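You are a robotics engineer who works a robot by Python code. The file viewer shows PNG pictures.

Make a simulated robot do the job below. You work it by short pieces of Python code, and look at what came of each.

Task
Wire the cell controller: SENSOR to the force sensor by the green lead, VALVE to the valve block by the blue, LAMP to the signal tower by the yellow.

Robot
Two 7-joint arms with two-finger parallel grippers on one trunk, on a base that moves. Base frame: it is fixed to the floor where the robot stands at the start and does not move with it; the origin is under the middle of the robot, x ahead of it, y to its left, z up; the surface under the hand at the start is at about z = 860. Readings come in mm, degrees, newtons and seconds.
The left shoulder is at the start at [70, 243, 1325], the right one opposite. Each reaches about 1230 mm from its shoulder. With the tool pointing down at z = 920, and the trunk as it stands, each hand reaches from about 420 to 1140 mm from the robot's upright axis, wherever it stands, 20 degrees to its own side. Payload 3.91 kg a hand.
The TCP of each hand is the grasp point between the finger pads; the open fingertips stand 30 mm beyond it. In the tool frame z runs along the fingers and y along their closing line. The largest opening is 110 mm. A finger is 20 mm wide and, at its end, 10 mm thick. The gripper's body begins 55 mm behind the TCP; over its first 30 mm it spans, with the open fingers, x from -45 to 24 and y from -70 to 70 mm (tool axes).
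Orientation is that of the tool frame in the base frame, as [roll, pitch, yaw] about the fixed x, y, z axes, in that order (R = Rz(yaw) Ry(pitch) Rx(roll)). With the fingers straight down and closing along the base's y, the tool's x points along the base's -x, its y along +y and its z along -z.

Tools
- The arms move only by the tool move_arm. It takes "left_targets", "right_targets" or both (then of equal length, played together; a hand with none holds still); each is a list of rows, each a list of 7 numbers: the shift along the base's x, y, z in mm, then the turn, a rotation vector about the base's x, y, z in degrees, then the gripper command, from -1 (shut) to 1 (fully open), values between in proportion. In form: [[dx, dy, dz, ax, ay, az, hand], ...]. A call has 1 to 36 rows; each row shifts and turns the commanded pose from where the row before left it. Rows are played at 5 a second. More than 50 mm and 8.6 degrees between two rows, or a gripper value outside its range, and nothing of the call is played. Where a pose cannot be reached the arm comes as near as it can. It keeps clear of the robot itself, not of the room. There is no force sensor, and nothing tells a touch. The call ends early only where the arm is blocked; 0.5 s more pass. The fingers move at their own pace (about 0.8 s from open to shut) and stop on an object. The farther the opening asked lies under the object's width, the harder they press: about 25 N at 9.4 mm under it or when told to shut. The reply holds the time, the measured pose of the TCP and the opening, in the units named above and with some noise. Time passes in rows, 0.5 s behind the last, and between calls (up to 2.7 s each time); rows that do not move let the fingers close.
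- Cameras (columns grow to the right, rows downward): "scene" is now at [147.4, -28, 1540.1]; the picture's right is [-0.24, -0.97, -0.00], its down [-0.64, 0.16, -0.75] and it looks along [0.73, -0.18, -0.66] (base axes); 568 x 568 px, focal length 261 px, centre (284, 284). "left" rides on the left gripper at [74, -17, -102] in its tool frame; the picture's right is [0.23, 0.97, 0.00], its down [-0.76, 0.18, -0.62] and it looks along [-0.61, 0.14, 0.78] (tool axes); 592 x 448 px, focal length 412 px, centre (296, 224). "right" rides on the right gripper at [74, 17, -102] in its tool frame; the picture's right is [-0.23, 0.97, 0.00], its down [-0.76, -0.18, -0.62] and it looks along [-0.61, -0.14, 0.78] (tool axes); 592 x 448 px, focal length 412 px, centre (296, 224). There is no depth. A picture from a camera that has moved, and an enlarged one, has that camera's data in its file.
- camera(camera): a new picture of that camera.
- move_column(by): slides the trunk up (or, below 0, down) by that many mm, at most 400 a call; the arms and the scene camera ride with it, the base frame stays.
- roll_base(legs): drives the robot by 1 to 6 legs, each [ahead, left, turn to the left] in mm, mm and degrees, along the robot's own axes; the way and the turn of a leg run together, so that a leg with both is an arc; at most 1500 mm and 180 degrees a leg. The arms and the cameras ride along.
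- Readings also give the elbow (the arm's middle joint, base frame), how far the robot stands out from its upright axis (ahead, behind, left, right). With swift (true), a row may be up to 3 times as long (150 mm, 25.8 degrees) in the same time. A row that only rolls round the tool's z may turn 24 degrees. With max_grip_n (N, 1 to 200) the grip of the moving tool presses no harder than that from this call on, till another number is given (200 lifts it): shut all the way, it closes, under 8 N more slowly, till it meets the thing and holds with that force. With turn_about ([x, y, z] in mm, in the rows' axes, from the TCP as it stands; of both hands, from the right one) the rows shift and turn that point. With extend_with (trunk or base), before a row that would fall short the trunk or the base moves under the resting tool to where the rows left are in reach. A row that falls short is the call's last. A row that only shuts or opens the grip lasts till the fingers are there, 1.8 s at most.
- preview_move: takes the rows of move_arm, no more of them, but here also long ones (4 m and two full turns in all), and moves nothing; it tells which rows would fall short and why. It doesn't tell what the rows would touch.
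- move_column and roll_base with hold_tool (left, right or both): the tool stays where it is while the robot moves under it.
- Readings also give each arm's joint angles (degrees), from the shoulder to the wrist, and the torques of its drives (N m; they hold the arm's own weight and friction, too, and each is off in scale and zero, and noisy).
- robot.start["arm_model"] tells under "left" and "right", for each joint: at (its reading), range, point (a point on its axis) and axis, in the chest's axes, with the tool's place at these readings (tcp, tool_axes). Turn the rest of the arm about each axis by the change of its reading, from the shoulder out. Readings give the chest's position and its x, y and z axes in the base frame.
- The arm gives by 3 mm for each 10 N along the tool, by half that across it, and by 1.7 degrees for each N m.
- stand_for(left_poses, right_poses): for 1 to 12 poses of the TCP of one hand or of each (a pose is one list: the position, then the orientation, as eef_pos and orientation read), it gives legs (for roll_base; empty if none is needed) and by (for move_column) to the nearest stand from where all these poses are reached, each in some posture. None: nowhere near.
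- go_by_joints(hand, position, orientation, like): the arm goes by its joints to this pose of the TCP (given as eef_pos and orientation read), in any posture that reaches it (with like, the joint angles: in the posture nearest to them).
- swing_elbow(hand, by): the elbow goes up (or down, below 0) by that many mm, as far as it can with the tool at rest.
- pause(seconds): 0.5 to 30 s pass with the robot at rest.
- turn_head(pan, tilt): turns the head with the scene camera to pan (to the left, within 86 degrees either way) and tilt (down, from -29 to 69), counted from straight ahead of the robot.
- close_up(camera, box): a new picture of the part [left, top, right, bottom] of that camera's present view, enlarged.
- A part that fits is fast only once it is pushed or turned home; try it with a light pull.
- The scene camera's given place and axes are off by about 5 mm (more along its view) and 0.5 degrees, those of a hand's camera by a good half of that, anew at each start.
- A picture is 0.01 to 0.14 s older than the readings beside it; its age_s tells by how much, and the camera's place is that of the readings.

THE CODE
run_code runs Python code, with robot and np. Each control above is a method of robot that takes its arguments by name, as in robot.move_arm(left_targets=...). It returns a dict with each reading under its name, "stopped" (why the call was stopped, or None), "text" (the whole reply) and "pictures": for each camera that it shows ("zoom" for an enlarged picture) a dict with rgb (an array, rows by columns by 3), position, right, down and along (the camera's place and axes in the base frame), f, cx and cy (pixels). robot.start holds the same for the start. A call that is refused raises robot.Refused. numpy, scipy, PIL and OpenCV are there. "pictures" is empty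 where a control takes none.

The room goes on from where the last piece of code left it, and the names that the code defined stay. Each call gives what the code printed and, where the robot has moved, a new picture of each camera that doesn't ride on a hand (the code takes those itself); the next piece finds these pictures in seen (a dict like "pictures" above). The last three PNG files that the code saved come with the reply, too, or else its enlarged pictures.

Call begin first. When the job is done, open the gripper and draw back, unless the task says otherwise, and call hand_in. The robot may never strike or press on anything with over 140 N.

Request:
begin()

```text
The code runs in /workdir/runs/start0.
time: 0.0
left_eef_pos: [881.8, 35.0, 915.1]
left_orientation: [180.0, 0.0, -180.0]
left_width: 110.1
left_joint angles: [37.5, -8.9, -11.1, 78.0, -0.1, -116.0, 14.1]
left_joint torques: [51.51, -10.29, 0.99, 9.56, 0.16, -0.1, 0.3]
left_elbow: [421.7, 149.8, 923.6]
right_eef_pos: [575.4, -465.2, 1221.3]
right_orientation: [-180.0, 0.1, -180.0]
right_width: 110.1
right_joint angles: [-13.1, 117.5, 10.0, 124.9, 109.6, -71.2, 37.4]
right_joint torques: [21.43, 30.37, 16.1, -5.34, -0.21, -0.32, 0.56]
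right_elbow: [162.9, -719.1, 1561.4]
trunk travel left (down, up): [-770.0, 170.0]
robot x, y, heading: [1.7, -2.6, 0.2]
stands out: [942.0, 270.0, 314.0, 826.0]
chest position: [10.9, -6.8, 1323.9]
chest axes: [[1.0, 0.0, -0.0082], [0.0, 1.0, 0.0044], [0.0082, -0.0044, 1.0]]
head pan, tilt: [-14.0, 40.5]
at 0 s; pictures: scene
```

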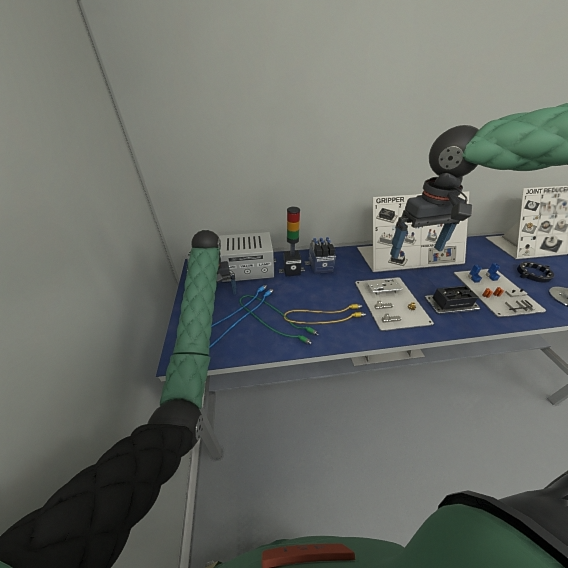

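```python
from PIL import Image
import json
print(robot.start.keys())
print(robot.start['arm_model'])
def save(p,name):
    Image.fromarray(np.asarray(p['rgb']).astype(np.uint8)).save(name)
r=robot.close_up(camera='scene',box=[170,190,380,370]); print(r['text']); save(r['pictures']['zoom'],'a.png')
r=robot.camera(camera='left'); save(r['pictures']['left'],'b.png'); print(r['text'])
r=robot.camera(camera='right'); save(r['pictures']['right'],'c.png')
print({k:v for k,v in r['pictures']['right'].items() if k!='rgb'})
```

```text
dict_keys(['stopped', 'text', 'time', 'left_eef_pos', 'left_orientation', 'left_width', 'left_joint angles', 'left_joint torques', 'left_elbow', 'right_eef_pos', 'right_orientation', 'right_width', 'right_joint angles', 'right_joint torques', 'right_elbow', 'trunk travel left (down, up)', 'robot x, y, heading', 'stands out', 'chest position', 'chest axes', 'head pan, tilt', 'pictures', 'arm_model'])
{'left': {'at': [37.48, -8.85, -11.11, 78.03, -0.07, -115.96, 14.14], 'range': [[-66.0, 170.0], [-23.0, 147.0], [-147.0, 147.0], [2.0, 144.0], [-164.0, 164.0], [-115.0, 115.0], [-172.0, 172.0]], 'point': [[59.2, 161.7, 0.5], [59.2, 248.4, 0.1], [157.8, 222.8, -126.2], [415.9, 156.3, -397.5], [570.3, 117.5, -358.3], [864.0, 44.1, -204.7], [864.8, 43.7, -259.7]], 'axis': [[0.0, -1.0, 0.0044], [0.7885, 0.0027, 0.615], [-0.6077, 0.1573, 0.7784], [-0.2448, -0.9696, 0.0048], [-0.8651, 0.2162, -0.4526], [-0.2443, -0.9697, 0.0037], [-0.0153, 0.0076, 0.9999]], 'slides': [False, False, False, False, False, False, False], 'tcp': [866.9, 42.7, -394.6], 'tool_axes': [[-0.9999, 0.0, -0.0153], [0.0001, 1.0, -0.0076], [0.0153, -0.0076, -0.9999]]}, 'right': {'at': [-13.15, 117.46, 9.97, 124.87, 109.62, -71.24, 37.36], 'range': [[-66.0, 170.0], [-23.0, 147.0], [-147.0,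 147.0], [2.0, 144.0], [-164.0, 164.0], [-115.0, 115.0], [-172.0, 172.0]], 'point': [[59.2, -150.0, 1.9], [59.2, -236.6, 2.3], [75.6, -380.3, 75.9], [150.8, -712.5, 245.2], [296.1, -646.5, 207.5], [553.5, -452.5, 100.9], [554.4, -453.0, 45.9]], 'axis': [[0.0, -1.0, 0.0044], [-0.9756, 0.001, 0.2195], [0.1012, -0.8853, 0.4538], [0.0229, 0.4581, 0.8886], [0.7582, 0.5714, -0.3141], [0.6061, -0.7952, 0.0164], [0.0162, -0.0083, -0.9998]], 'slides': [False, False, False, False, False, False, False], 'tcp': [556.5, -454.1, -89.1], 'tool_axes': [[-0.9999, 0.0007, -0.0162], [0.0008, 1.0, -0.0083], [0.0162, -0.0083, -0.9998]]}}
2.70 times; it has an f, cx and cy of its own
taken
{'position': array([ 502.7, -448.2, 1324.9]), 'right': array([ 2.265e-01,  9.740e-01, -7.000e-04]), 'down': array([ 0.7618, -0.1767,  0.6234]), 'along': array([ 0.607 , -0.1417, -0.7819]), 'f': 412.5, 'cx': 296.0, 'cy': 224.0, 'age_s': 0.022}
at 0 s; pictures: a.png, b.png, c.png
```

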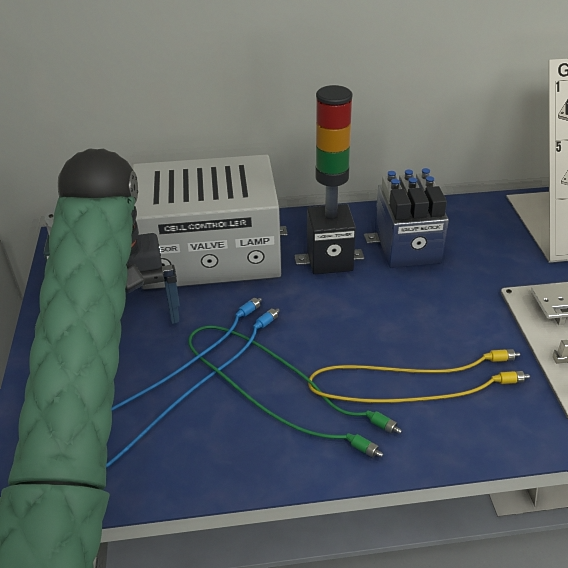

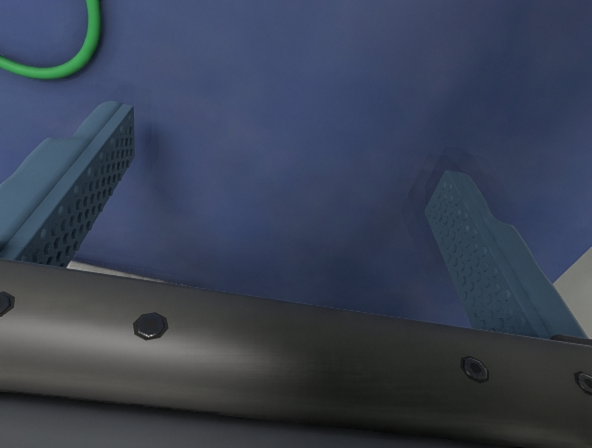

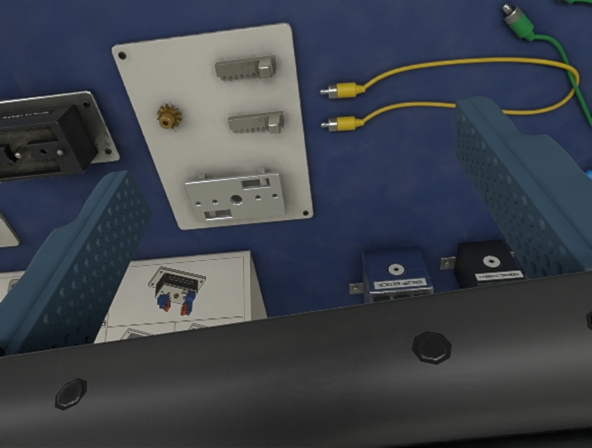

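```python
from scipy.spatial.transform import Rotation as Rot
import cv2
S={'last':robot.start}
def RPY(o): return Rot.from_euler('xyz',o,degrees=True)
def upd(r):
    if 'left_eef_pos' in r: S['last']=r
    return r
def pose(h):
    r=S['last']; return np.array(r[h+'_eef_pos'],float),RPY(r[h+'_orientation'])
G={'left':1.0,'right':1.0}
def brief(r,hs=('left','right')):
    for h in hs:
        print(h,r[h+'_eef_pos'],r[h+'_orientation'],'w',r[h+'_width'],'J',r[h+'_joint angles'],'elb',r[h+'_elbow'])
    if r['stopped']: print('STOPPED',r['stopped'])
def rows_to(h,p=None,R=None,g=None,step=40,astep=7,frm=None):
    p0,R0=frm if frm is not None else pose(h)
    p=p0 if p is None else np.array(p,float); R=R0 if R is None else R
    d=p-p0; rv=(R*R0.inv()).as_rotvec(degrees=True)
    n=int(max(1,np.ceil(np.linalg.norm(d)/step),np.ceil(np.linalg.norm(rv)/astep)))
    g=G[h] if g is None else g
    return [list(d/n)+list(rv/n)+[g] for i in range(n)]
def play(h,rows,**kw):
    for i in range(0,len(rows),36):
        r=upd(robot.move_arm(**{h+'_targets':[[float(x) for x in w] for w in rows[i:i+36]]},**kw))
        G[h]=rows[min(len(rows),i+36)-1][6]
        if r['stopped']: print('STOPPED',r['stopped']); break
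    return r
def go(h,p=None,R=None,g=None,step=40,astep=7,quiet=False,**kw):
    r=play(h,rows_to(h,p,R,g,step,astep),**kw)
    if not quiet: brief(r,(h,))
    return r
def rel(h,d,g=None,step=40,**kw):
    d=np.array(d,float); n=int(max(1,np.ceil(np.linalg.norm(d)/step)))
    g=G[h] if g is None else g
    r=play(h,[list(d/n)+[0,0,0,g]]*n,**kw); brief(r,(h,)); return r
def cam(c,name=None):
    r=robot.camera(camera=c); p=r['pictures'][c]
    if name: save(p,name)
    return p
def zoom(c,box,name=None):
    r=robot.close_up(camera=c,box=[int(b) for b in box]); p=r['pictures']['zoom']
    if name: save(p,name)
    return p
def ray(p,u,v):
    d=np.array(p['along'])+np.array(p['right'])*(u-p['cx'])/p['f']+np.array(p['down'])*(v-p['cy'])/p['f']
    return np.array(p['position'],float),d/np.linalg.norm(d)
def onz(p,u,v,z):
    o,d=ray(p,u,v); return o+d*(z-o[2])/d[2]
def proj(p,X):
    d=np.array(X,float)-p['position']; z=d@p['along']
    return np.array([p['cx']+p['f']*(d@p['right'])/z,p['cy']+p['f']*(d@p['down'])/z])
def tri(obs):
    A=np.zeros((3,3));b=np.zeros(3)
    for p,u,v in obs:
        o,d=ray(p,u,v);M=np.eye(3)-np.outer(d,d);A+=M;b+=M@o
    X=np.linalg.solve(A,b)
    return X,[np.round(proj(p,X)-[u,v],1) for p,u,v in obs]
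np.set_printoptions(precision=2,suppress=True)
r=rel('left',[0,0,150])
print(r['text'])
r=rel('left',[-150,250,100])
```

```text
STOPPED stopped in row 1 (left hand): the arm was blocked; the commanded pose is now the measured one
left [881.4, 17.4, 937.3] [-179.5, 1.6, 179.0] w 110.1 J [42.6, 3.2, -29.0, 79.5, 23.5, -113.1, 30.0] elb [462.0, 252.9, 949.3]
STOPPED stopped in row 1 (left hand): the arm was blocked; the commanded pose is now the measured one
time: 1.1
left_eef_pos: [881.4, 17.4, 937.3]
left_orientation: [-179.5, 1.6, 179.0]
left_width: 110.1
left_joint angles: [42.6, 3.2, -29.0, 79.5, 23.5, -113.1, 30.0]
left_joint torques: [48.86, 4.06, 10.19, 9.53, 0.33, -0.16, 0.2]
left_elbow: [462.0, 252.9, 949.3]
right_eef_pos: [576.8, -466.3, 1220.7]
right_orientation: [179.9, 0.0, 179.9]
right_width: 110.1
right_joint angles: [-13.6, 117.7, 10.2, 124.9, 109.7, -71.1, 37.6]
right_joint torques: [22.32, 30.96, 17.12, -4.86, -0.25, -0.26, 0.51]
right_elbow: [166.0, -717.9, 1566.3]
left joints allow a turn about the tool's z of: [220.0, -110.0]
trunk travel left (down, up): [-770.0, 170.0]
robot x, y, heading: [1.9, -2.5, 0.2]
stands out: [942.0, 270.0, 333.0, 830.0]
chest position: [9.8, -10.6, 1324.9]
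chest axes: [[1.0, -0.0003, -0.008], [0.0004, 1.0, 0.0074], [0.008, -0.0074, 0.9999]]
head pan, tilt: [-14.0, 40.5]
stopped in row 1 (left hand): the arm was blocked; the commanded pose is now the measured one
STOPPED stopped in row 2 (left hand): the arm was blocked; the commanded pose is now the measured one
left [880.2, 16.5, 934.4] [-179.5, 1.4, 179.0] w 110.1 J [41.8, 1.1, -26.6, 79.2, 20.1, -114.1, 27.9] elb [456.0, 233.0, 944.6]
STOPPED stopped in row 2 (left hand): the arm was blocked; the commanded pose is now the measured one
at 3 s; pictures: scene
```

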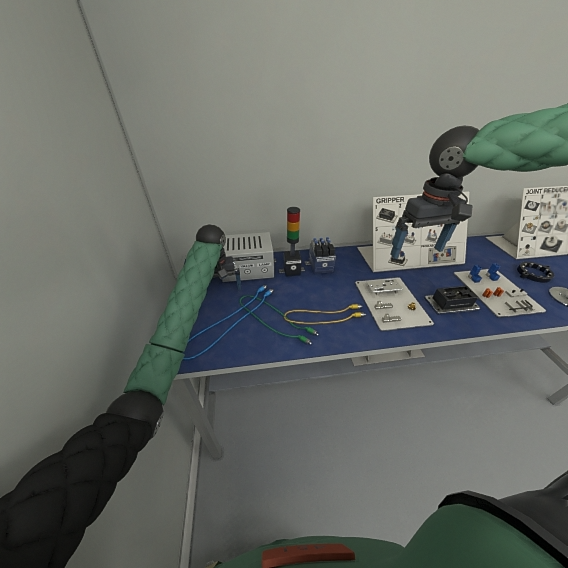

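```python
p=seen['scene']
print({k:v for k,v in p.items() if k!='rgb'})
for uv in [(181,566),(188,490),(194,420),(190,566),(196,490)]:
    print(uv,onz(p,*uv,0))
p0=robot.start['pictures']['scene']
for uv in [(157,377),(184,260),(400,349),(560,332),(360,246)]:
    print(uv,onz(p0,*uv,860))
zoom('scene',[0,280,288,568],'a.png')
zoom('scene',[120,180,300,400],'b.png')
cam('left','c.png');
```

```text
{'position': array([ 147.5,  -28.1, 1540.5]), 'right': array([-0.24, -0.97, -0.  ]), 'down': array([-0.64,  0.16, -0.75]), 'along': array([ 0.73, -0.18, -0.66]), 'f': 260.6, 'cx': 284.0, 'cy': 284.0, 'age_s': 0.023}
(181, 566) [292.76 365.75   0.  ]
(188, 490) [538.78 345.26  -0.  ]
(194, 420) [857.19 321.23   0.  ]
(190, 566) [284.02 330.66   0.  ]
(196, 490) [529.62 308.59   0.  ]
(157, 377) [605.67 228.82 860.  ]
(184, 260) [1172.8   176.85  860.  ]
(400, 349) [ 522.04 -488.72  860.  ]
(560, 332) [  453.28 -1033.04   860.  ]
(360, 246) [1085.28 -633.77  860.  ]
at 3 s; pictures: a.png, b.png, c.png
```

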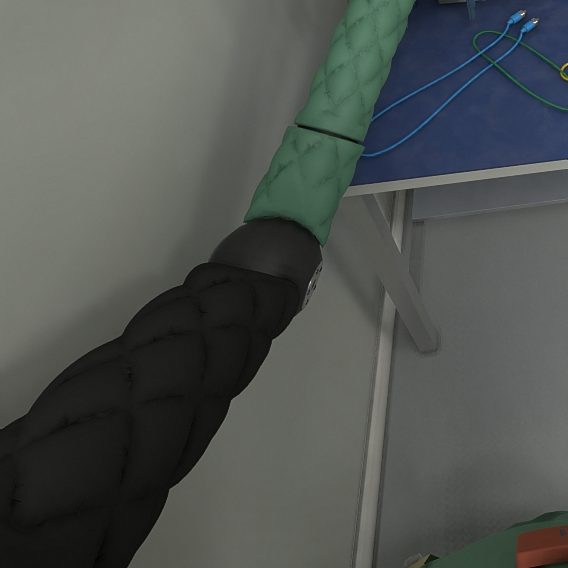

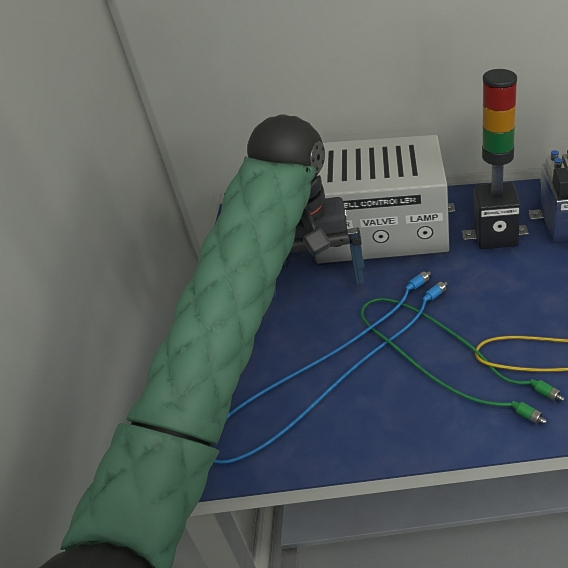

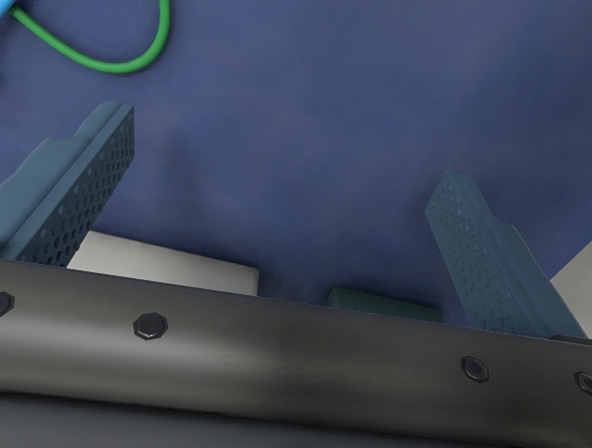

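```python
r=upd(robot.roll_base(legs=[[0,-60,0]])); brief(r); print(r['robot x, y, heading'],r['stands out'])
r=upd(robot.move_column(by=150)); brief(r)
r=upd(robot.roll_base(legs=[[-30,-200,0]])); brief(r); print(r['text'])
```

```text
left [881.8, -44.8, 933.9] [-179.6, 1.4, 178.9] w 110.1 J [41.8, 1.2, -26.6, 79.3, 20.1, -114.1, 27.9] elb [455.7, 178.1, 943.2]
right [576.5, -526.1, 1221.3] [179.8, 0.0, 180.0] w 110.1 J [-13.2, 117.4, 10.0, 124.9, 109.6, -71.2, 37.4] elb [162.6, -779.1, 1565.2]
[0.1, -58.3, 0.0] [942.0, 270.0, 315.0, 828.0]
left [880.5, -44.1, 1084.2] [-179.5, 1.4, 179.1] w 110.1 J [41.7, 1.2, -26.7, 79.4, 20.1, -114.2, 28.0] elb [456.3, 179.5, 1093.2]
right [577.3, -524.3, 1370.2] [179.9, 0.0, -179.9] w 110.1 J [-13.2, 117.2, 9.9, 125.0, 109.5, -71.3, 37.5] elb [163.8, -779.8, 1714.5]
left [851.0, -241.3, 1083.6] [-179.4, 1.4, 179.1] w 110.1 J [41.7, 1.3, -26.6, 79.5, 20.2, -114.2, 27.9] elb [425.2, -20.9, 1091.9]
right [547.0, -721.3, 1371.5] [-179.9, -0.1, -180.0] w 110.1 J [-13.3, 117.5, 10.1, 125.1, 109.6, -71.2, 37.6] elb [134.0, -982.6, 1715.5]
time: 9.1
left_eef_pos: [851.0, -241.3, 1083.6]
left_orientation: [-179.4, 1.4, 179.1]
left_width: 110.1
left_joint angles: [41.7, 1.3, -26.6, 79.5, 20.2, -114.2, 27.9]
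left_joint torques: [54.1, -7.14, 6.8, 8.43, 0.22, 0.0, 0.09]
left_elbow: [425.2, -20.9, 1091.9]
right_eef_pos: [547.0, -721.3, 1371.5]
right_orientation: [-179.9, -0.1, -180.0]
right_width: 110.1
right_joint angles: [-13.3, 117.5, 10.1, 125.1, 109.6, -71.2, 37.6]
right_joint torques: [21.03, 29.19, 16.67, -5.58, -0.16, -0.38, 0.64]
right_elbow: [134.0, -982.6, 1715.5]
trunk travel left (down, up): [-921.0, 19.0]
robot x, y, heading: [-30.7, -260.1, 0.0]
stands out: [943.0, 270.0, 319.0, 823.0]
chest position: [-16.4, -263.9, 1474.2]
chest axes: [[1.0, -0.0004, -0.0088], [0.0004, 1.0, 0.0022], [0.0088, -0.0022, 1.0]]
head pan, tilt: [-14.0, 40.5]
at 9 s; pictures: scene
```

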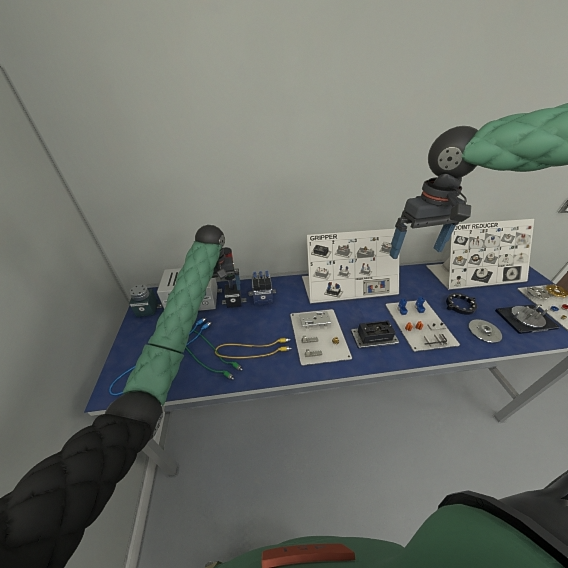

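```python
AM=robot.start['arm_model']
def chest(r=None):
    r=r or S['last']; return np.array(r['chest position'],float),np.array(r['chest axes'],float).T
def fk(h,q,r=None):
    m=AM[h]; T=np.eye(4); pts=[]
    for i in range(7):
        a=np.array(m['axis'][i]);a=a/np.linalg.norm(a);pt=np.array(m['point'][i])
        pts.append(T[:3,:3]@pt+T[:3,3])
        Rm=Rot.from_rotvec(a*np.radians(q[i]-m['at'][i])).as_matrix()
        Ti=np.eye(4);Ti[:3,:3]=Rm;Ti[:3,3]=pt-Rm@pt
        T=T@Ti
    c,A=chest(r)
    p=c+A@(T[:3,:3]@np.array(m['tcp'])+T[:3,3]); Rt=A@T[:3,:3]@np.array(m['tool_axes']).T
    return p,Rt,[c+A@x for x in pts]
for h in ('left','right'):
    p,Rt,pts=fk(h,S['last'][h+'_joint angles']); print(p,Rot.from_matrix(Rt).as_euler('xyz',degrees=True),pts)
r=upd(robot.roll_base(legs=[[0,-150,0]])); brief(r); print(r['robot x, y, heading'])
r=upd(robot.turn_head(pan=25,tilt=40)); print(r['pictures'].keys())
```

```text
[ 844.67 -237.52 1091.81] [-179.11    1.83  178.91] [array([  42.87, -102.22, 1474.53]), array([  42.9 ,  -15.52, 1474.33]), array([ 150.76,  -12.23, 1353.13]), array([ 427.42,  -20.96, 1092.3 ]), array([ 572.37,  -86.72, 1131.66]), array([ 838.67, -234.52, 1281.63]), array([ 840.37, -235.38, 1226.65])]
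[ 537.93 -715.98 1378.29] [-179.64    0.33  179.98] [array([  42.76, -413.93, 1475.25]), array([  42.73, -500.53, 1475.46]), array([  59.93, -644.34, 1548.65]), array([ 136.98, -976.78, 1716.66]), array([ 281.56, -910.08, 1677.45]), array([ 536.91, -714.77, 1568.33]), array([ 537.24, -715.16, 1513.32])]
left [852.3, -393.8, 1085.6] [-179.6, 1.3, 178.9] w 110.1 J [41.7, 1.2, -26.7, 79.5, 20.1, -114.3, 28.0] elb [425.0, -170.2, 1094.6]
right [546.3, -875.3, 1369.4] [179.9, -0.1, 179.9] w 110.1 J [-13.1, 117.2, 9.9, 125.0, 109.5, -71.3, 37.5] elb [132.1, -1128.3, 1711.1]
[-29.5, -409.2, 0.0]
dict_keys([])
at 13 s; pictures: scene
```

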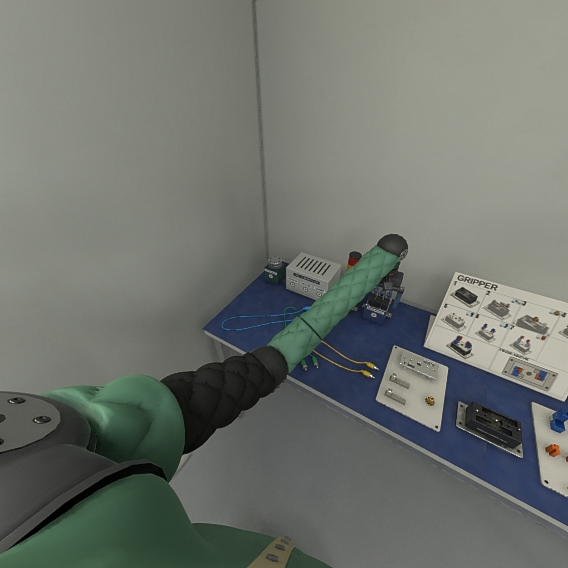

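```python
r=upd(robot.swing_elbow(hand='left',by=250)); brief(r); print(r['stands out'])
r=go('left',[700,-350,1150],RPY([180,0,180]))
```

```text
left [849.9, -392.6, 1085.6] [-179.4, 1.4, 179.0] w 110.1 J [74.9, 22.8, -87.7, 79.6, 75.7, -82.4, 56.3] elb [536.6, 8.7, 1345.4]
right [546.3, -872.4, 1370.0] [180.0, -0.1, 179.9] w 110.1 J [-13.0, 117.0, 9.6, 125.2, 109.2, -71.2, 37.5] elb [132.3, -1129.4, 1713.4]
[934.0, 270.0, 498.0, 827.0]
left [698.8, -349.1, 1153.5] [179.7, 0.2, 179.9] w 110.1 J [76.6, 35.0, -86.9, 106.4, 77.6, -88.5, 71.2] elb [491.8, 113.5, 1366.5]
at 17 s; pictures: scene
```

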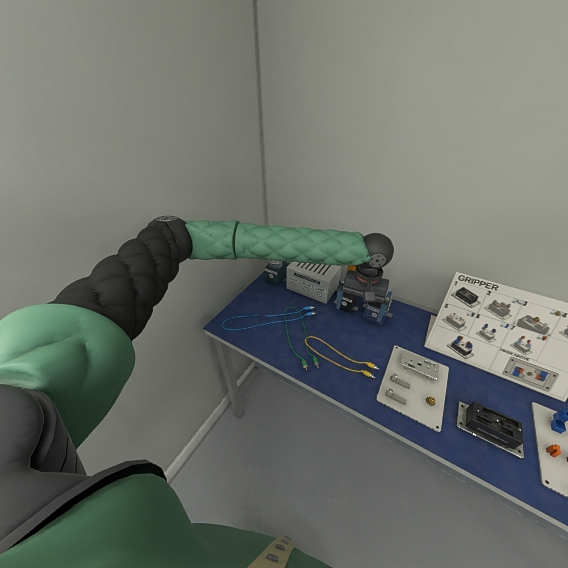

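```python
r=upd(robot.roll_base(legs=[[110,-110,0]])); brief(r); print(r['robot x, y, heading'],r['stands out'])
def wall_y(x): return 345-0.11*(x-460)-15
def safe_go(h,p=None,R=None,g=None,step=40,astep=7,chunk=3,**kw):
    rows=rows_to(h,p,R,g,step,astep)
    for i in range(0,len(rows),chunk):
        r=play(h,rows[i:i+chunk],**kw)
        e=r['left_elbow']
        if r['stopped']: break
        if e[1]+85>wall_y(e[0])-50: print('ELBOW NEAR WALL',e); break
    brief(r,(h,)); return r
r=safe_go('left',[720,-200,1150])
cam('left','a.png')
r=upd(robot.turn_head(pan=32,tilt=45))
```

```text
left [812.0, -460.6, 1152.9] [179.7, 0.1, 179.9] w 110.1 J [76.9, 34.9, -87.4, 106.3, 77.8, -88.1, 71.2] elb [605.7, 3.2, 1373.4]
right [658.7, -982.8, 1368.2] [179.9, -0.1, 179.9] w 110.1 J [-13.0, 117.0, 9.7, 125.0, 109.3, -71.3, 37.3] elb [243.8, -1238.0, 1713.9]
[82.1, -517.6, 0.2] [784.0, 270.0, 595.0, 827.0]
left [719.5, -199.2, 1152.5] [179.8, 0.2, 180.0] w 110.1 J [75.5, 64.5, -88.0, 121.1, 78.4, -83.6, 57.1] elb [408.8, 196.5, 1407.7]
at 25 s; pictures: scene, a.png
```

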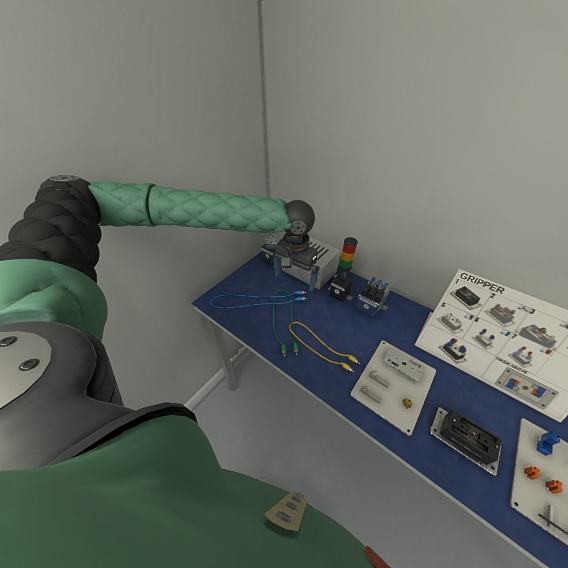

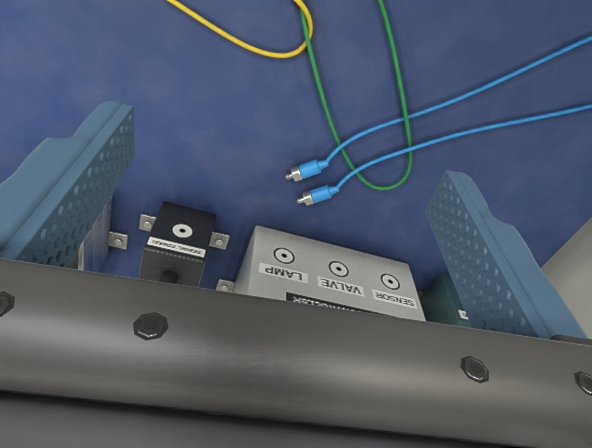

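```python
P1=cam('left')
r=upd(robot.swing_elbow(hand='left',by=120)); brief(r,('left',))
r=upd(robot.swing_elbow(hand='left',by=120)); brief(r,('left',))
print(r['text'])
```

```text
left [720.8, -199.4, 1152.2] [179.8, 0.2, 180.0] w 110.1 J [102.6, 61.0, -120.9, 120.9, 84.4, -69.7, 59.3] elb [441.1, 179.9, 1521.6]
left [717.3, -199.9, 1150.3] [179.8, 0.1, 180.0] w 110.1 J [121.9, 50.6, -146.8, 121.0, 91.9, -53.6, 60.0] elb [472.8, 129.7, 1637.2]
time: 28.5
left_eef_pos: [717.3, -199.9, 1150.3]
left_orientation: [179.8, 0.1, 180.0]
left_width: 110.1
left_joint angles: [121.9, 50.6, -146.8, 121.0, 91.9, -53.6, 60.0]
left_joint torques: [40.03, -12.66, 14.31, -1.82, 0.23, -0.18, 0.17]
left_elbow: [472.8, 129.7, 1637.2]
right_eef_pos: [657.3, -981.1, 1368.6]
right_orientation: [180.0, -0.1, 180.0]
right_width: 110.1
right_joint angles: [-13.3, 116.8, 9.7, 124.7, 109.2, -71.3, 37.1]
right_joint torques: [21.96, 30.33, 15.91, -5.65, -0.18, -0.49, 0.57]
right_elbow: [246.2, -1238.1, 1710.6]
trunk travel left (down, up): [-921.0, 19.0]
robot x, y, heading: [82.0, -517.4, 0.2]
stands out: [703.0, 270.0, 746.0, 823.0]
chest position: [92.3, -518.2, 1475.4]
chest axes: [[1.0, -0.0002, -0.0073], [0.0002, 1.0, 0.0008], [0.0073, -0.0008, 1.0]]
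head pan, tilt: [32.0, 45.0]
at 28 s; pictures: scene
```

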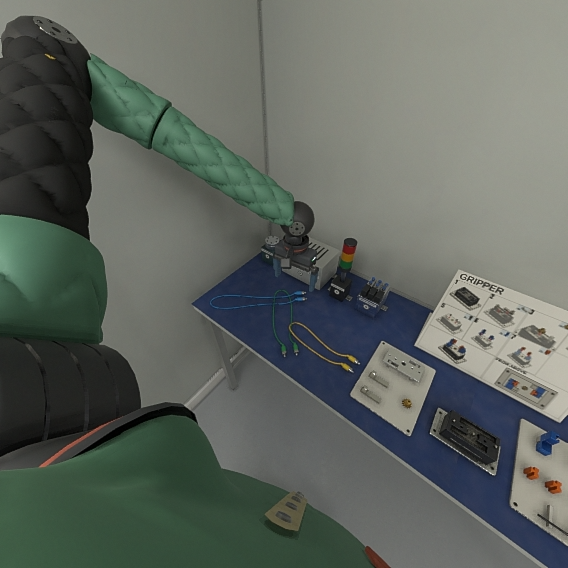

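```python
r=upd(robot.roll_base(legs=[[60,-100,0]])); brief(r); print(r['robot x, y, heading'],r['stands out'])
r=upd(robot.swing_elbow(hand='left',by=-260)); brief(r,('left',))
r=safe_go('left',[720,-100,1100])
P2=cam('left','a.png')
r=upd(robot.turn_head(pan=38,tilt=45))
```

```text
left [782.3, -305.0, 1150.1] [179.6, 0.0, 179.9] w 110.1 J [121.9, 50.6, -146.8, 121.1, 91.8, -53.7, 60.1] elb [534.4, 27.3, 1639.9]
right [721.6, -1087.2, 1366.9] [179.8, -0.2, 179.9] w 110.1 J [-13.2, 116.7, 9.6, 124.8, 109.2, -71.3, 37.1] elb [304.9, -1340.7, 1710.6]
[144.2, -620.9, 0.1] [706.0, 270.0, 741.0, 829.0]
left [779.6, -301.4, 1150.5] [179.9, 0.2, 180.0] w 110.1 J [69.7, 64.0, -81.6, 120.9, 76.9, -85.8, 56.7] elb [467.2, 96.7, 1385.8]
left [719.9, -101.0, 1098.9] [179.9, 0.3, 180.0] w 110.1 J [61.6, 82.8, -81.0, 118.1, 77.2, -74.5, 36.8] elb [302.5, 157.3, 1431.7]
at 37 s; pictures: scene, a.png
```

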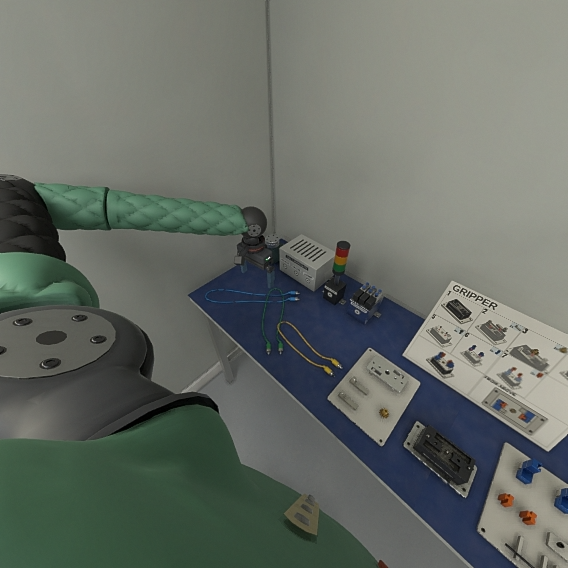

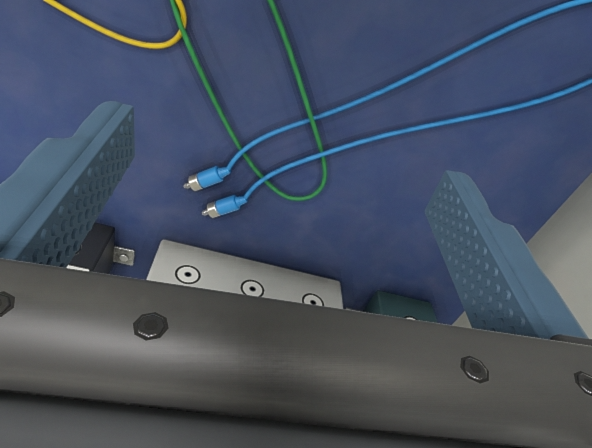

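```python
R0=RPY([180,0,180])
def OR(yaw,tilt): return Rot.from_euler('z',yaw,degrees=True)*Rot.from_euler('y',-tilt,degrees=True)*R0
r=safe_go('left',[800,30,1010],OR(0,22))
robot.pause(seconds=0.5)
P3=cam('left','a.png')
r=safe_go('left',[800,-130,1010],OR(0,22))
robot.pause(seconds=0.5)
P4=cam('left','b.png')
r=safe_go('left',[800,-290,1010],OR(0,22))
robot.pause(seconds=0.5)
P5=cam('left','c.png')
```

```text
left [799.9, 33.1, 1009.5] [-179.8, 21.9, 179.9] w 110.1 J [57.7, 83.3, -86.6, 102.1, 68.0, -42.5, 28.2] elb [295.8, 157.0, 1425.2]
left [800.0, -130.2, 1010.0] [179.6, 21.9, 180.0] w 110.1 J [58.3, 76.4, -86.9, 113.8, 52.4, -52.5, 50.5] elb [352.4, 141.2, 1388.9]
left [799.6, -291.6, 1010.8] [-179.9, 22.1, -179.8] w 110.1 J [56.3, 64.4, -84.9, 119.4, 43.5, -64.3, 65.1] elb [433.9, 94.5, 1330.9]
at 47 s; pictures: scene, a.png, b.png, c.png
```

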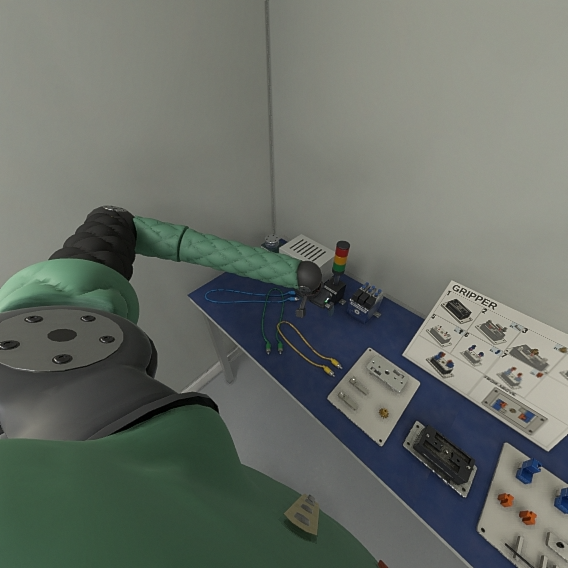

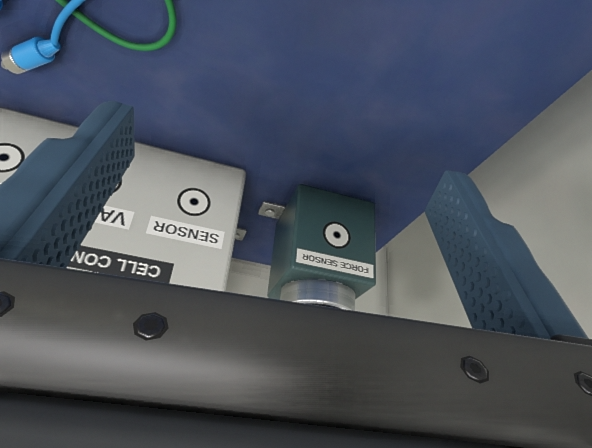

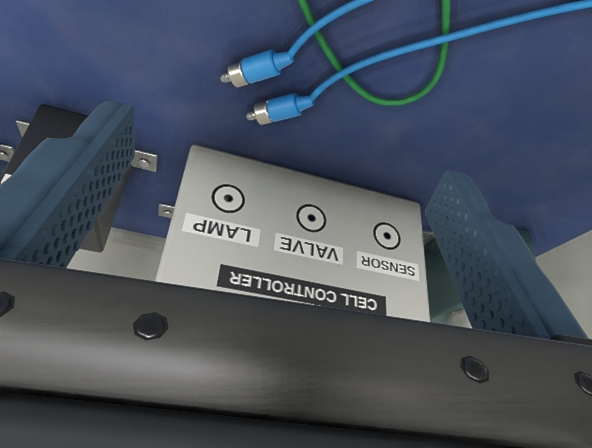

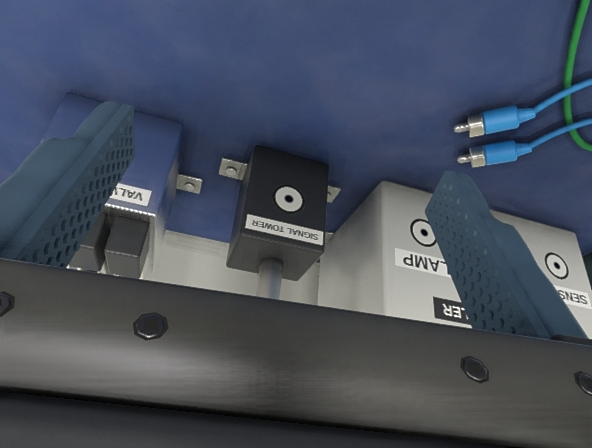

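```python
z1=zoom('left',[445,90,565,180],'a.png')
z2=zoom('left',[240,160,340,235],'b.png')
r=safe_go('left',[800,-400,1010],OR(0,22))
robot.pause(seconds=0.5)
P6=cam('left','c.png')
for P in (P3,P4,P5,P6): print(P['position'],P['along'])
print(tri([(P1,284,256),(P2,187.5,274),(P4,228,198),(P5,424,232)]))
print(tri([(P1,339,269),(P2,252,289),(P4,311,218)]))
print(tri([(P1,390,282),(P3,194,201.5),(P4,387,236),(P5,557,266)]))
print(tri([(P1,182,230.5),(P5,289,198.5)]))
```

```text
left [800.2, -401.1, 1009.5] [-180.0, 22.2, -179.8] w 110.1 J [57.4, 54.2, -86.1, 120.3, 40.0, -72.6, 73.2] elb [504.8, 44.1, 1289.2]
[ 692.4   16.9 1078.1] [ 0.86  0.14 -0.5 ]
[ 692.5 -148.  1077.7] [ 0.85  0.14 -0.5 ]
[ 692.1 -307.6 1076.9] [ 0.86  0.14 -0.49]
[ 694.3 -416.9 1077.2] [ 0.86  0.14 -0.49]
(array([ 965.96, -155.73,  905.57]), [array([ 0.4, -0.1]), array([-0.5, -0.6]), array([ 1.1, -0.3]), array([-0.9,  1.1])])
(array([972.57, -88.2 , 906.04]), [array([0.1, 0.6]), array([-0.5, -0.6]), array([ 0.6, -0. ])])
(array([979.02, -20.64, 906.27]), [array([0.9, 0.3]), array([-0.4, -2. ]), array([0.1, 0.1]), array([-1.2,  1. ])])
(array([ 953.56, -272.18,  905.82]), [array([ 0.3, -0.2]), array([-0.4,  0.2])])
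at 48 s; pictures: scene, a.png, b.png, c.png
```

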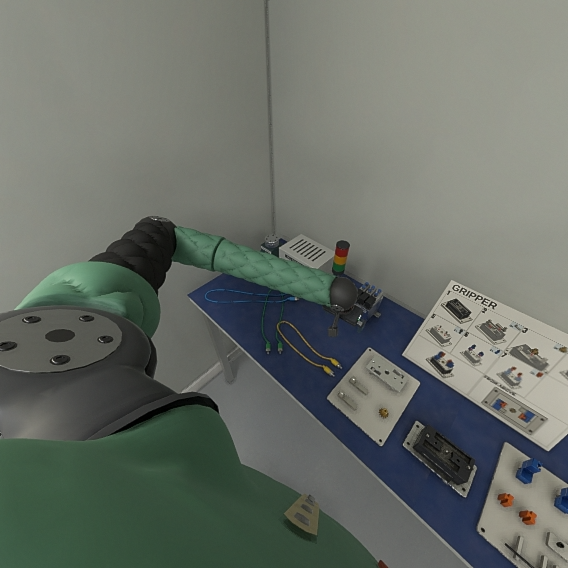

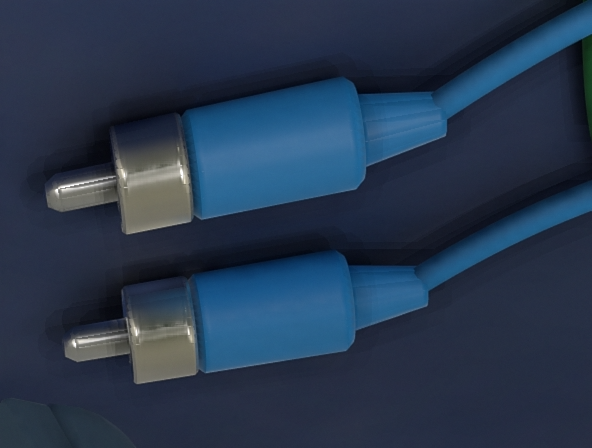

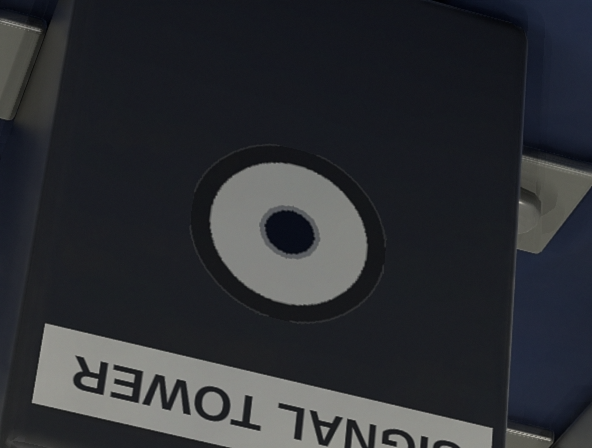

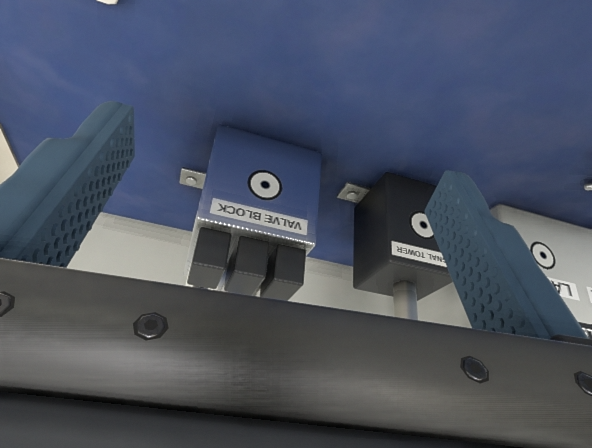

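```python
import time
t0=time.time()
L=[]
for i in range(8):
    r=robot.pause(seconds=0.5); L.append(r['left_eef_pos']+r['left_orientation']+r['robot x, y, heading'])
print(np.array(L)); print(time.time()-t0)
t0=time.time()
L=[]
for i in range(6):
    r=robot.camera(camera='left'); p=r['pictures']['left']; L.append(np.r_[p['position'],np.array(p['along'])*1000])
print(np.array(L), r.keys()); print(time.time()-t0)
z=zoom('left',[216,147,315,222],'a.png'); print({k:v for k,v in z.items() if k!='rgb'}, z['rgb'].shape)
print(tri([(P1,182,230.5),(P5,289,198.5),(P6,421.5,224.5)]))
```

```text
[[ 798.9 -401.  1007.7 -179.9   22.2 -179.8  143.8 -620.6    0.1]
 [ 800.8 -400.2 1008.4 -179.9   22.2 -179.9  143.8 -620.6    0.1]
 [ 800.8 -400.1 1008.4 -179.9   22.2 -179.9  143.8 -620.6    0.1]
 [ 800.7 -400.1 1008.4 -179.9   22.2 -179.9  143.8 -620.6    0.1]
 [ 800.8 -400.1 1008.4 -179.9   22.2 -179.9  143.8 -620.6    0.1]
 [ 800.8 -400.1 1008.4 -179.9   22.2 -179.9  143.8 -620.6    0.1]
 [ 800.8 -400.1 1008.4 -179.9   22.2 -179.9  143.8 -620.6    0.1]
 [ 800.8 -400.1 1008.4 -179.9   22.2 -179.9  143.8 -620.6    0.1]]
4.140480041503906
[[ 694.6 -416.8 1077.1  857.4  141.9 -494.7]
 [ 694.6 -416.8 1077.1  857.4  141.9 -494.7]
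 [ 694.6 -416.8 1077.1  857.4  141.9 -494.7]
 [ 694.6 -416.8 1077.1  857.4  141.9 -494.7]
 [ 694.6 -416.8 1077.1  857.4  141.9 -494.7]
 [ 694.6 -416.8 1077.1  857.4  141.9 -494.7]] dict_keys(['stopped', 'text', 'taken', 'pictures'])
6.818677663803101
{'position': array([ 694.6, -416.8, 1077.1]), 'right': array([-0.21,  0.97, -0.09]), 'down': array([0.47, 0.18, 0.86]), 'along': array([ 0.86,  0.14, -0.49]), 'f': 2464.1, 'cx': 478.2, 'cy': 459.9, 'age_s': 0.029} (448, 592, 3)
(array([ 954.73, -272.37,  905.29]), [array([0.2, 0.3]), array([-0.9,  0.4]), array([ 0.7, -0.8])])
at 53 s; pictures: scene, a.png
```

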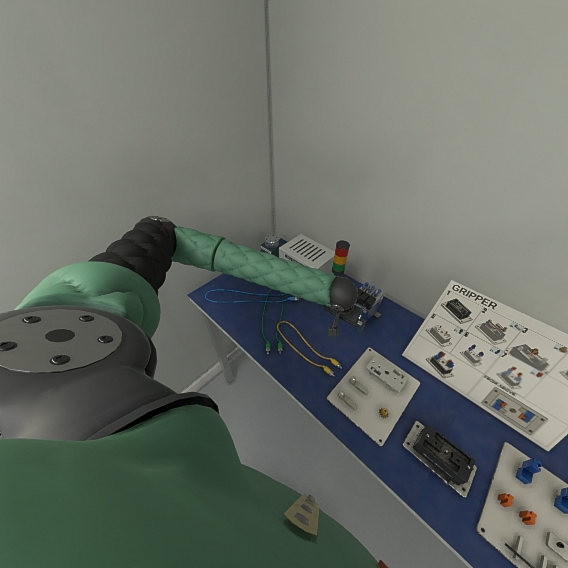

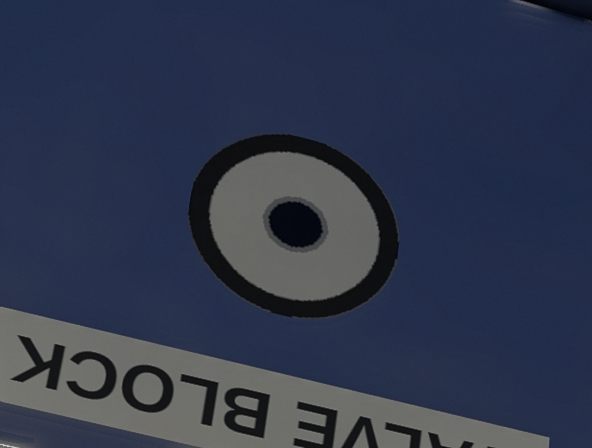

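```python
SOCK={'FS':np.array([988,97,906.]),'SENSOR':np.array([979,-20.6,906]),'VALVE':np.array([972.6,-88.2,906]),'LAMP':np.array([966,-155.7,906]),'TOWER':np.array([954,-272.3,905.6]),'VB':np.array([943,-400,906.])}
nrm=np.array([np.cos(np.radians(-5.5)),np.sin(np.radians(-5.5)),0])
def onplane(p,u,v,X0,n):
    o,d=ray(p,u,v); return o+d*((X0-o)@n)/(d@n)
SOCK['FS']=onplane(P3,336,235,SOCK['SENSOR'],nrm); SOCK['VB']=onplane(P6,265,185,SOCK['SENSOR'],nrm)
print(SOCK)
def meta(p): return {k:(np.array(v,float) if k in('position','right','down','along') else v) for k,v in p.items() if k!='rgb'}
def find_sock(z,dbg=None):
    g=cv2.GaussianBlur(cv2.cvtColor(np.asarray(z['rgb']).astype(np.uint8),cv2.COLOR_RGB2GRAY),(0,0),1.2)
    best=None
    for th in (50,70,90,110):
        m=(g>th).astype(np.uint8)
        cs,hi=cv2.findContours(m,cv2.RETR_CCOMP,cv2.CHAIN_APPROX_NONE)
        for i,c in enumerate(cs):
            if hi[0][i][3]!=-1 or hi[0][i][2]==-1 or len(c)<150: continue
            e=cv2.fitEllipse(c); (cx,cy),(a,b),an=e
            q=(c[:,0,:]-[cx,cy])@np.array([[np.cos(np.radians(an)),-np.sin(np.radians(an))],[np.sin(np.radians(an)),np.cos(np.radians(an))]])
            res=np.std(np.hypot(q[:,0]/(a/2),q[:,1]/(b/2)))*(a+b)/4
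            if res<1.2 and (best is None or res<best[0]): best=(res,e,c[:,0,:].astype(float)+0.5)
    return best
OBS=[]
def look_socks(h,names=None,rec=True):
    p=meta(cam(h)); out={}
    for k,X in SOCK.items():
        if names and k not in names: continue
        u,v=proj(p,X); d=(X-p['position'])@p['along']
        w=max(100,p['f']*50/d); hh=w*448/592
        if not(30<u<562 and 25<v<300 and d>0): continue
        l=min(max(u-w/2,0),592-w); t=min(max(v-hh/2,0),448-hh)
        z=zoom(h,[l,t,l+w,t+hh]); b=find_sock(z)
        if b is None: continue
        out[k]=(meta(z),b[2][::4],b[1])
        if rec: OBS.append((h,k,meta(z),b[2][::4],b[1]))
    return p,out
MNT=[]
def note_mount(h,p):
    t,R=pose(h); C=np.c_[p['right'],p['down'],p['along']]
    MNT.append((h,R.inv().apply(p['position']-t),R.inv()*Rot.from_matrix(C)))
def ORr(yaw,tilt,roll): return Rot.from_euler('z',yaw,degrees=True)*Rot.from_euler('x',roll,degrees=True)*OR(0,tilt)
for pos,o in [([800,-400,1010],(0,22,0)),([850,-340,960],(-5,30,0)),([820,-250,1000],(-35,22,0)),([830,-330,1000],(25,25,0)),([800,-150,1050],(-5,10,15))]:
    r=safe_go('left',pos,ORr(*o)); upd(robot.pause(seconds=0.6))
    p,out=look_socks('left'); note_mount('left',p); print({k:np.round(v[2][1],1) for k,v in out.items()})
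print([m[1] for m in MNT])
```

```text
{'FS': array([990.62, 100.03, 908.07]), 'SENSOR': array([979. , -20.6, 906. ]), 'VALVE': array([972.6, -88.2, 906. ]), 'LAMP': array([ 966. , -155.7,  906. ]), 'TOWER': array([ 954. , -272.3,  905.6]), 'VB': array([ 942.33, -401.45,  906.65])}
left [799.7, -399.4, 1009.4] [-180.0, 22.1, 179.6] w 110.1 J [57.5, 54.3, -86.1, 120.2, 40.3, -72.3, 72.5] elb [505.1, 41.3, 1291.5]
{'LAMP': array([ 92.6, 154.6]), 'VB': array([136.9, 169.6])}
left [849.1, -339.7, 960.7] [-179.9, 29.6, 175.0] w 110.1 J [55.2, 57.3, -87.4, 112.7, 33.0, -58.0, 66.4] elb [476.9, 58.1, 1293.7]
{'TOWER': array([174.2, 209. ]), 'VB': array([195.5, 228.9])}
left [822.0, -251.4, 999.0] [-179.8, 22.0, 145.1] w 110.1 J [64.3, 68.2, -93.4, 112.4, 62.9, -47.3, 17.0] elb [419.7, 113.2, 1371.5]
{'LAMP': array([161.7, 229.2]), 'TOWER': array([142.8, 177.9]), 'VB': array([110.1, 157.4])}
left [830.5, -328.7, 998.0] [179.3, 25.3, -155.4] w 110.1 J [57.1, 55.6, -85.5, 115.7, 36.9, -78.2, 92.7] elb [493.4, 50.5, 1298.5]
{'SENSOR': array([ 63.2, 129.1]), 'VALVE': array([ 63.3, 128.9]), 'LAMP': array([ 78.4, 141.2]), 'TOWER': array([121.8, 177.1]), 'VB': array([188.4, 283.3])}
left [799.2, -148.6, 1049.4] [165.0, 9.7, 172.5] w 110.1 J [65.0, 71.4, -88.6, 115.2, 54.3, -76.1, 45.1] elb [401.4, 125.5, 1390.1]
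{'SENSOR': array([ 87.1, 133.2]), 'VALVE': array([100.3, 141.6]), 'LAMP': array([108.5, 149.2])}
[array([  73.3 ,  -17.35, -103.05]), array([  73.6 ,  -15.79, -101.59]), array([  73.7 ,  -16.55, -101.12]), array([  72.55,  -18.12, -103.29]), array([  74.62,  -15.77, -101.5 ])]
at 67 s; pictures: scene, 108_zoom.png, 109_zoom.png, 110_zoom.png
```

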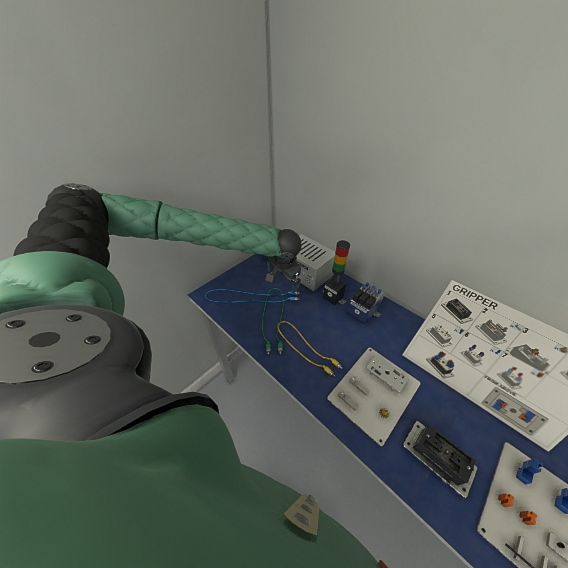

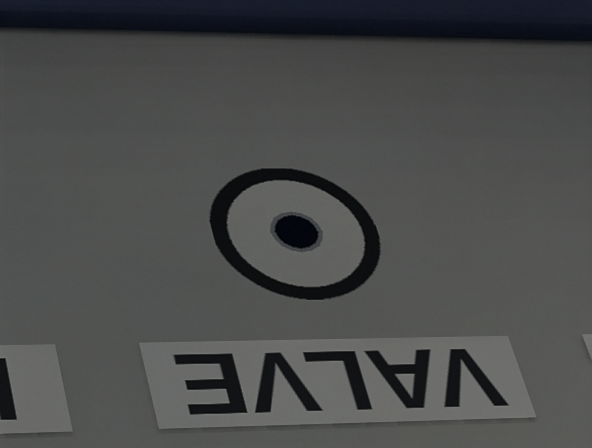

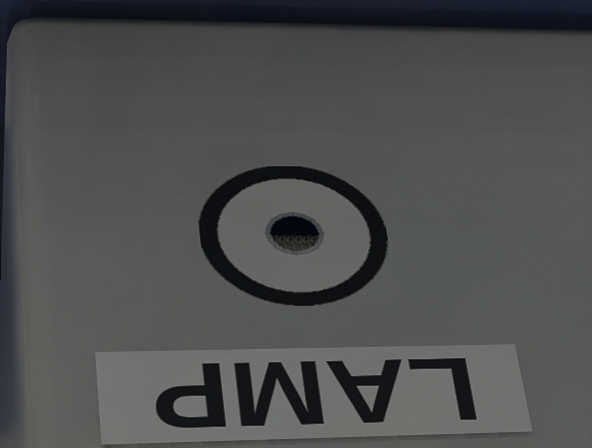

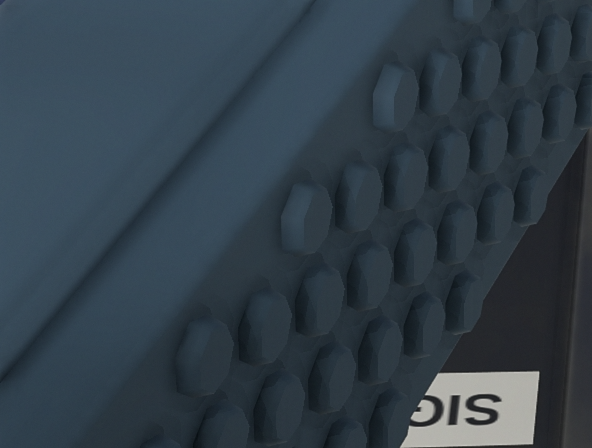

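```python
for pos,o in [([850,-150,970],(-5,28,-15)),([860,-80,960],(-5,30,0)),([820,-30,1000],(-40,22,0)),([860,-20,960],(-5,30,0)),([830,-40,1000],(30,25,0)),([870,90,960],(-5,30,0)),([820,80,1060],(-20,10,-10)),([760,20,1000],(-5,35,0))]:
    r=safe_go('left',pos,ORr(*o)); upd(robot.pause(seconds=0.6))
    p,out=look_socks('left'); note_mount('left',p); print(list(out))
from scipy.optimize import least_squares
names=list(SOCK)
def corr(p,c):
    C=np.c_[p['right'],p['down'],p['along']]
    C2=C@Rot.from_rotvec(np.radians(c[3:6])).as_matrix()
    q=dict(p); q['position']=np.array(p['position'])+C@c[:3]; q['right'],q['down'],q['along']=C2.T
    return q
def circ_res(z,pts,X,n,rad):
    d=z['along'][None]+np.outer((pts[:,0]-z['cx'])/z['f'],z['right'])+np.outer((pts[:,1]-z['cy'])/z['f'],z['down'])
    t=((X-z['position'])@n)/(d@n); Q=z['position']+d*t[:,None]
    return np.linalg.norm(Q-X,axis=1)-rad
dev={'FS':0,'SENSOR':1,'VALVE':1,'LAMP':1,'TOWER':2,'VB':3}
def resid(x):
    c=x[:6]; out=[]
    for h,k,z,pts,e in OBS:
        if h!='left': continue
        X=x[6+3*names.index(k):9+3*names.index(k)]; a=np.radians(x[24+dev[k]])
        out.append(circ_res(corr(z,c),pts,X,np.array([np.cos(a),np.sin(a),0]),x[28])/np.sqrt(len(pts)))
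    return np.concatenate(out+[c[:3]/3*0.1,c[3:]/0.3*0.1])
x0=np.r_[np.zeros(6),np.concatenate([SOCK[k] for k in names]),[-5.5]*4,10]
sol=least_squares(resid,x0); x=sol.x
print('cal',x[:6],'yaws',x[24:28],'rad',x[28],'rms',np.sqrt(2*sol.cost/len(OBS)),len(OBS))
for i,k in enumerate(names): print(k,x[6+3*i:9+3*i])
print(np.mean([m[1] for m in MNT],axis=0),np.std([m[1] for m in MNT],axis=0))
```

```text
left [849.4, -149.7, 970.3] [-163.2, 26.7, -177.1] w 110.1 J [56.0, 72.6, -87.3, 104.1, 67.0, -32.6, 37.6] elb [376.2, 127.9, 1364.7]
['VALVE', 'LAMP']
left [861.7, -79.9, 957.7] [-179.9, 30.1, 175.2] w 110.1 J [54.6, 73.2, -86.4, 101.5, 50.3, -37.2, 42.2] elb [371.2, 129.7, 1363.2]
['FS', 'SENSOR', 'VALVE', 'LAMP']
left [819.2, -28.7, 1000.4] [-179.8, 22.0, 139.6] w 110.1 J [61.0, 79.2, -89.2, 98.7, 89.8, -42.8, -24.7] elb [332.8, 144.7, 1408.2]
['VALVE', 'LAMP', 'TOWER']
left [859.2, -20.3, 960.5] [-179.8, 30.1, 175.5] w 110.1 J [56.7, 75.6, -89.0, 97.6, 57.4, -33.0, 34.5] elb [353.2, 137.2, 1383.8]
['SENSOR', 'VALVE']
left [829.8, -42.0, 999.5] [179.7, 25.0, -150.3] w 110.1 J [57.7, 75.5, -85.9, 106.1, 46.9, -57.9, 76.4] elb [358.6, 139.0, 1386.0]
['FS', 'SENSOR']
left [870.1, 91.1, 960.3] [-180.0, 30.0, 174.8] w 110.1 J [56.3, 76.9, -87.9, 86.2, 77.9, -28.8, 10.1] elb [343.8, 146.0, 1392.9]
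['FS']
left [820.2, 79.1, 1061.2] [-169.7, 10.2, 161.9] w 110.1 J [62.3, 80.7, -82.8, 88.6, 99.4, -61.8, -16.3] elb [322.2, 152.3, 1424.4]
['FS', 'SENSOR', 'VALVE']
left [760.5, 18.2, 999.6] [-180.0, 34.7, 175.0] w 110.1 J [51.2, 87.7, -87.5, 107.6, 49.3, -25.2, 40.2] elb [258.4, 164.5, 1444.5]
['FS', 'SENSOR', 'VALVE']
cal [-12.81   1.67  -5.82  -1.03   2.37   0.92] yaws [-8.71 12.47 -4.15  2.23] rad 11.338269988329518 rms 3.4317999487288637 35
FS [990.31 103.57 918.17]
SENSOR [999.72 -20.25 903.25]
VALVE [976.47 -86.72 913.5 ]
LAMP [ 962.94 -154.11  916.91]
TOWER [ 957.41 -271.04  911.57]
VB [ 942.3  -402.95  911.42]
[  72.92  -16.24 -102.51] [0.98 0.89 0.84]
at 89 s; pictures: scene, 170_zoom.png, 171_zoom.png, 172_zoom.png
```

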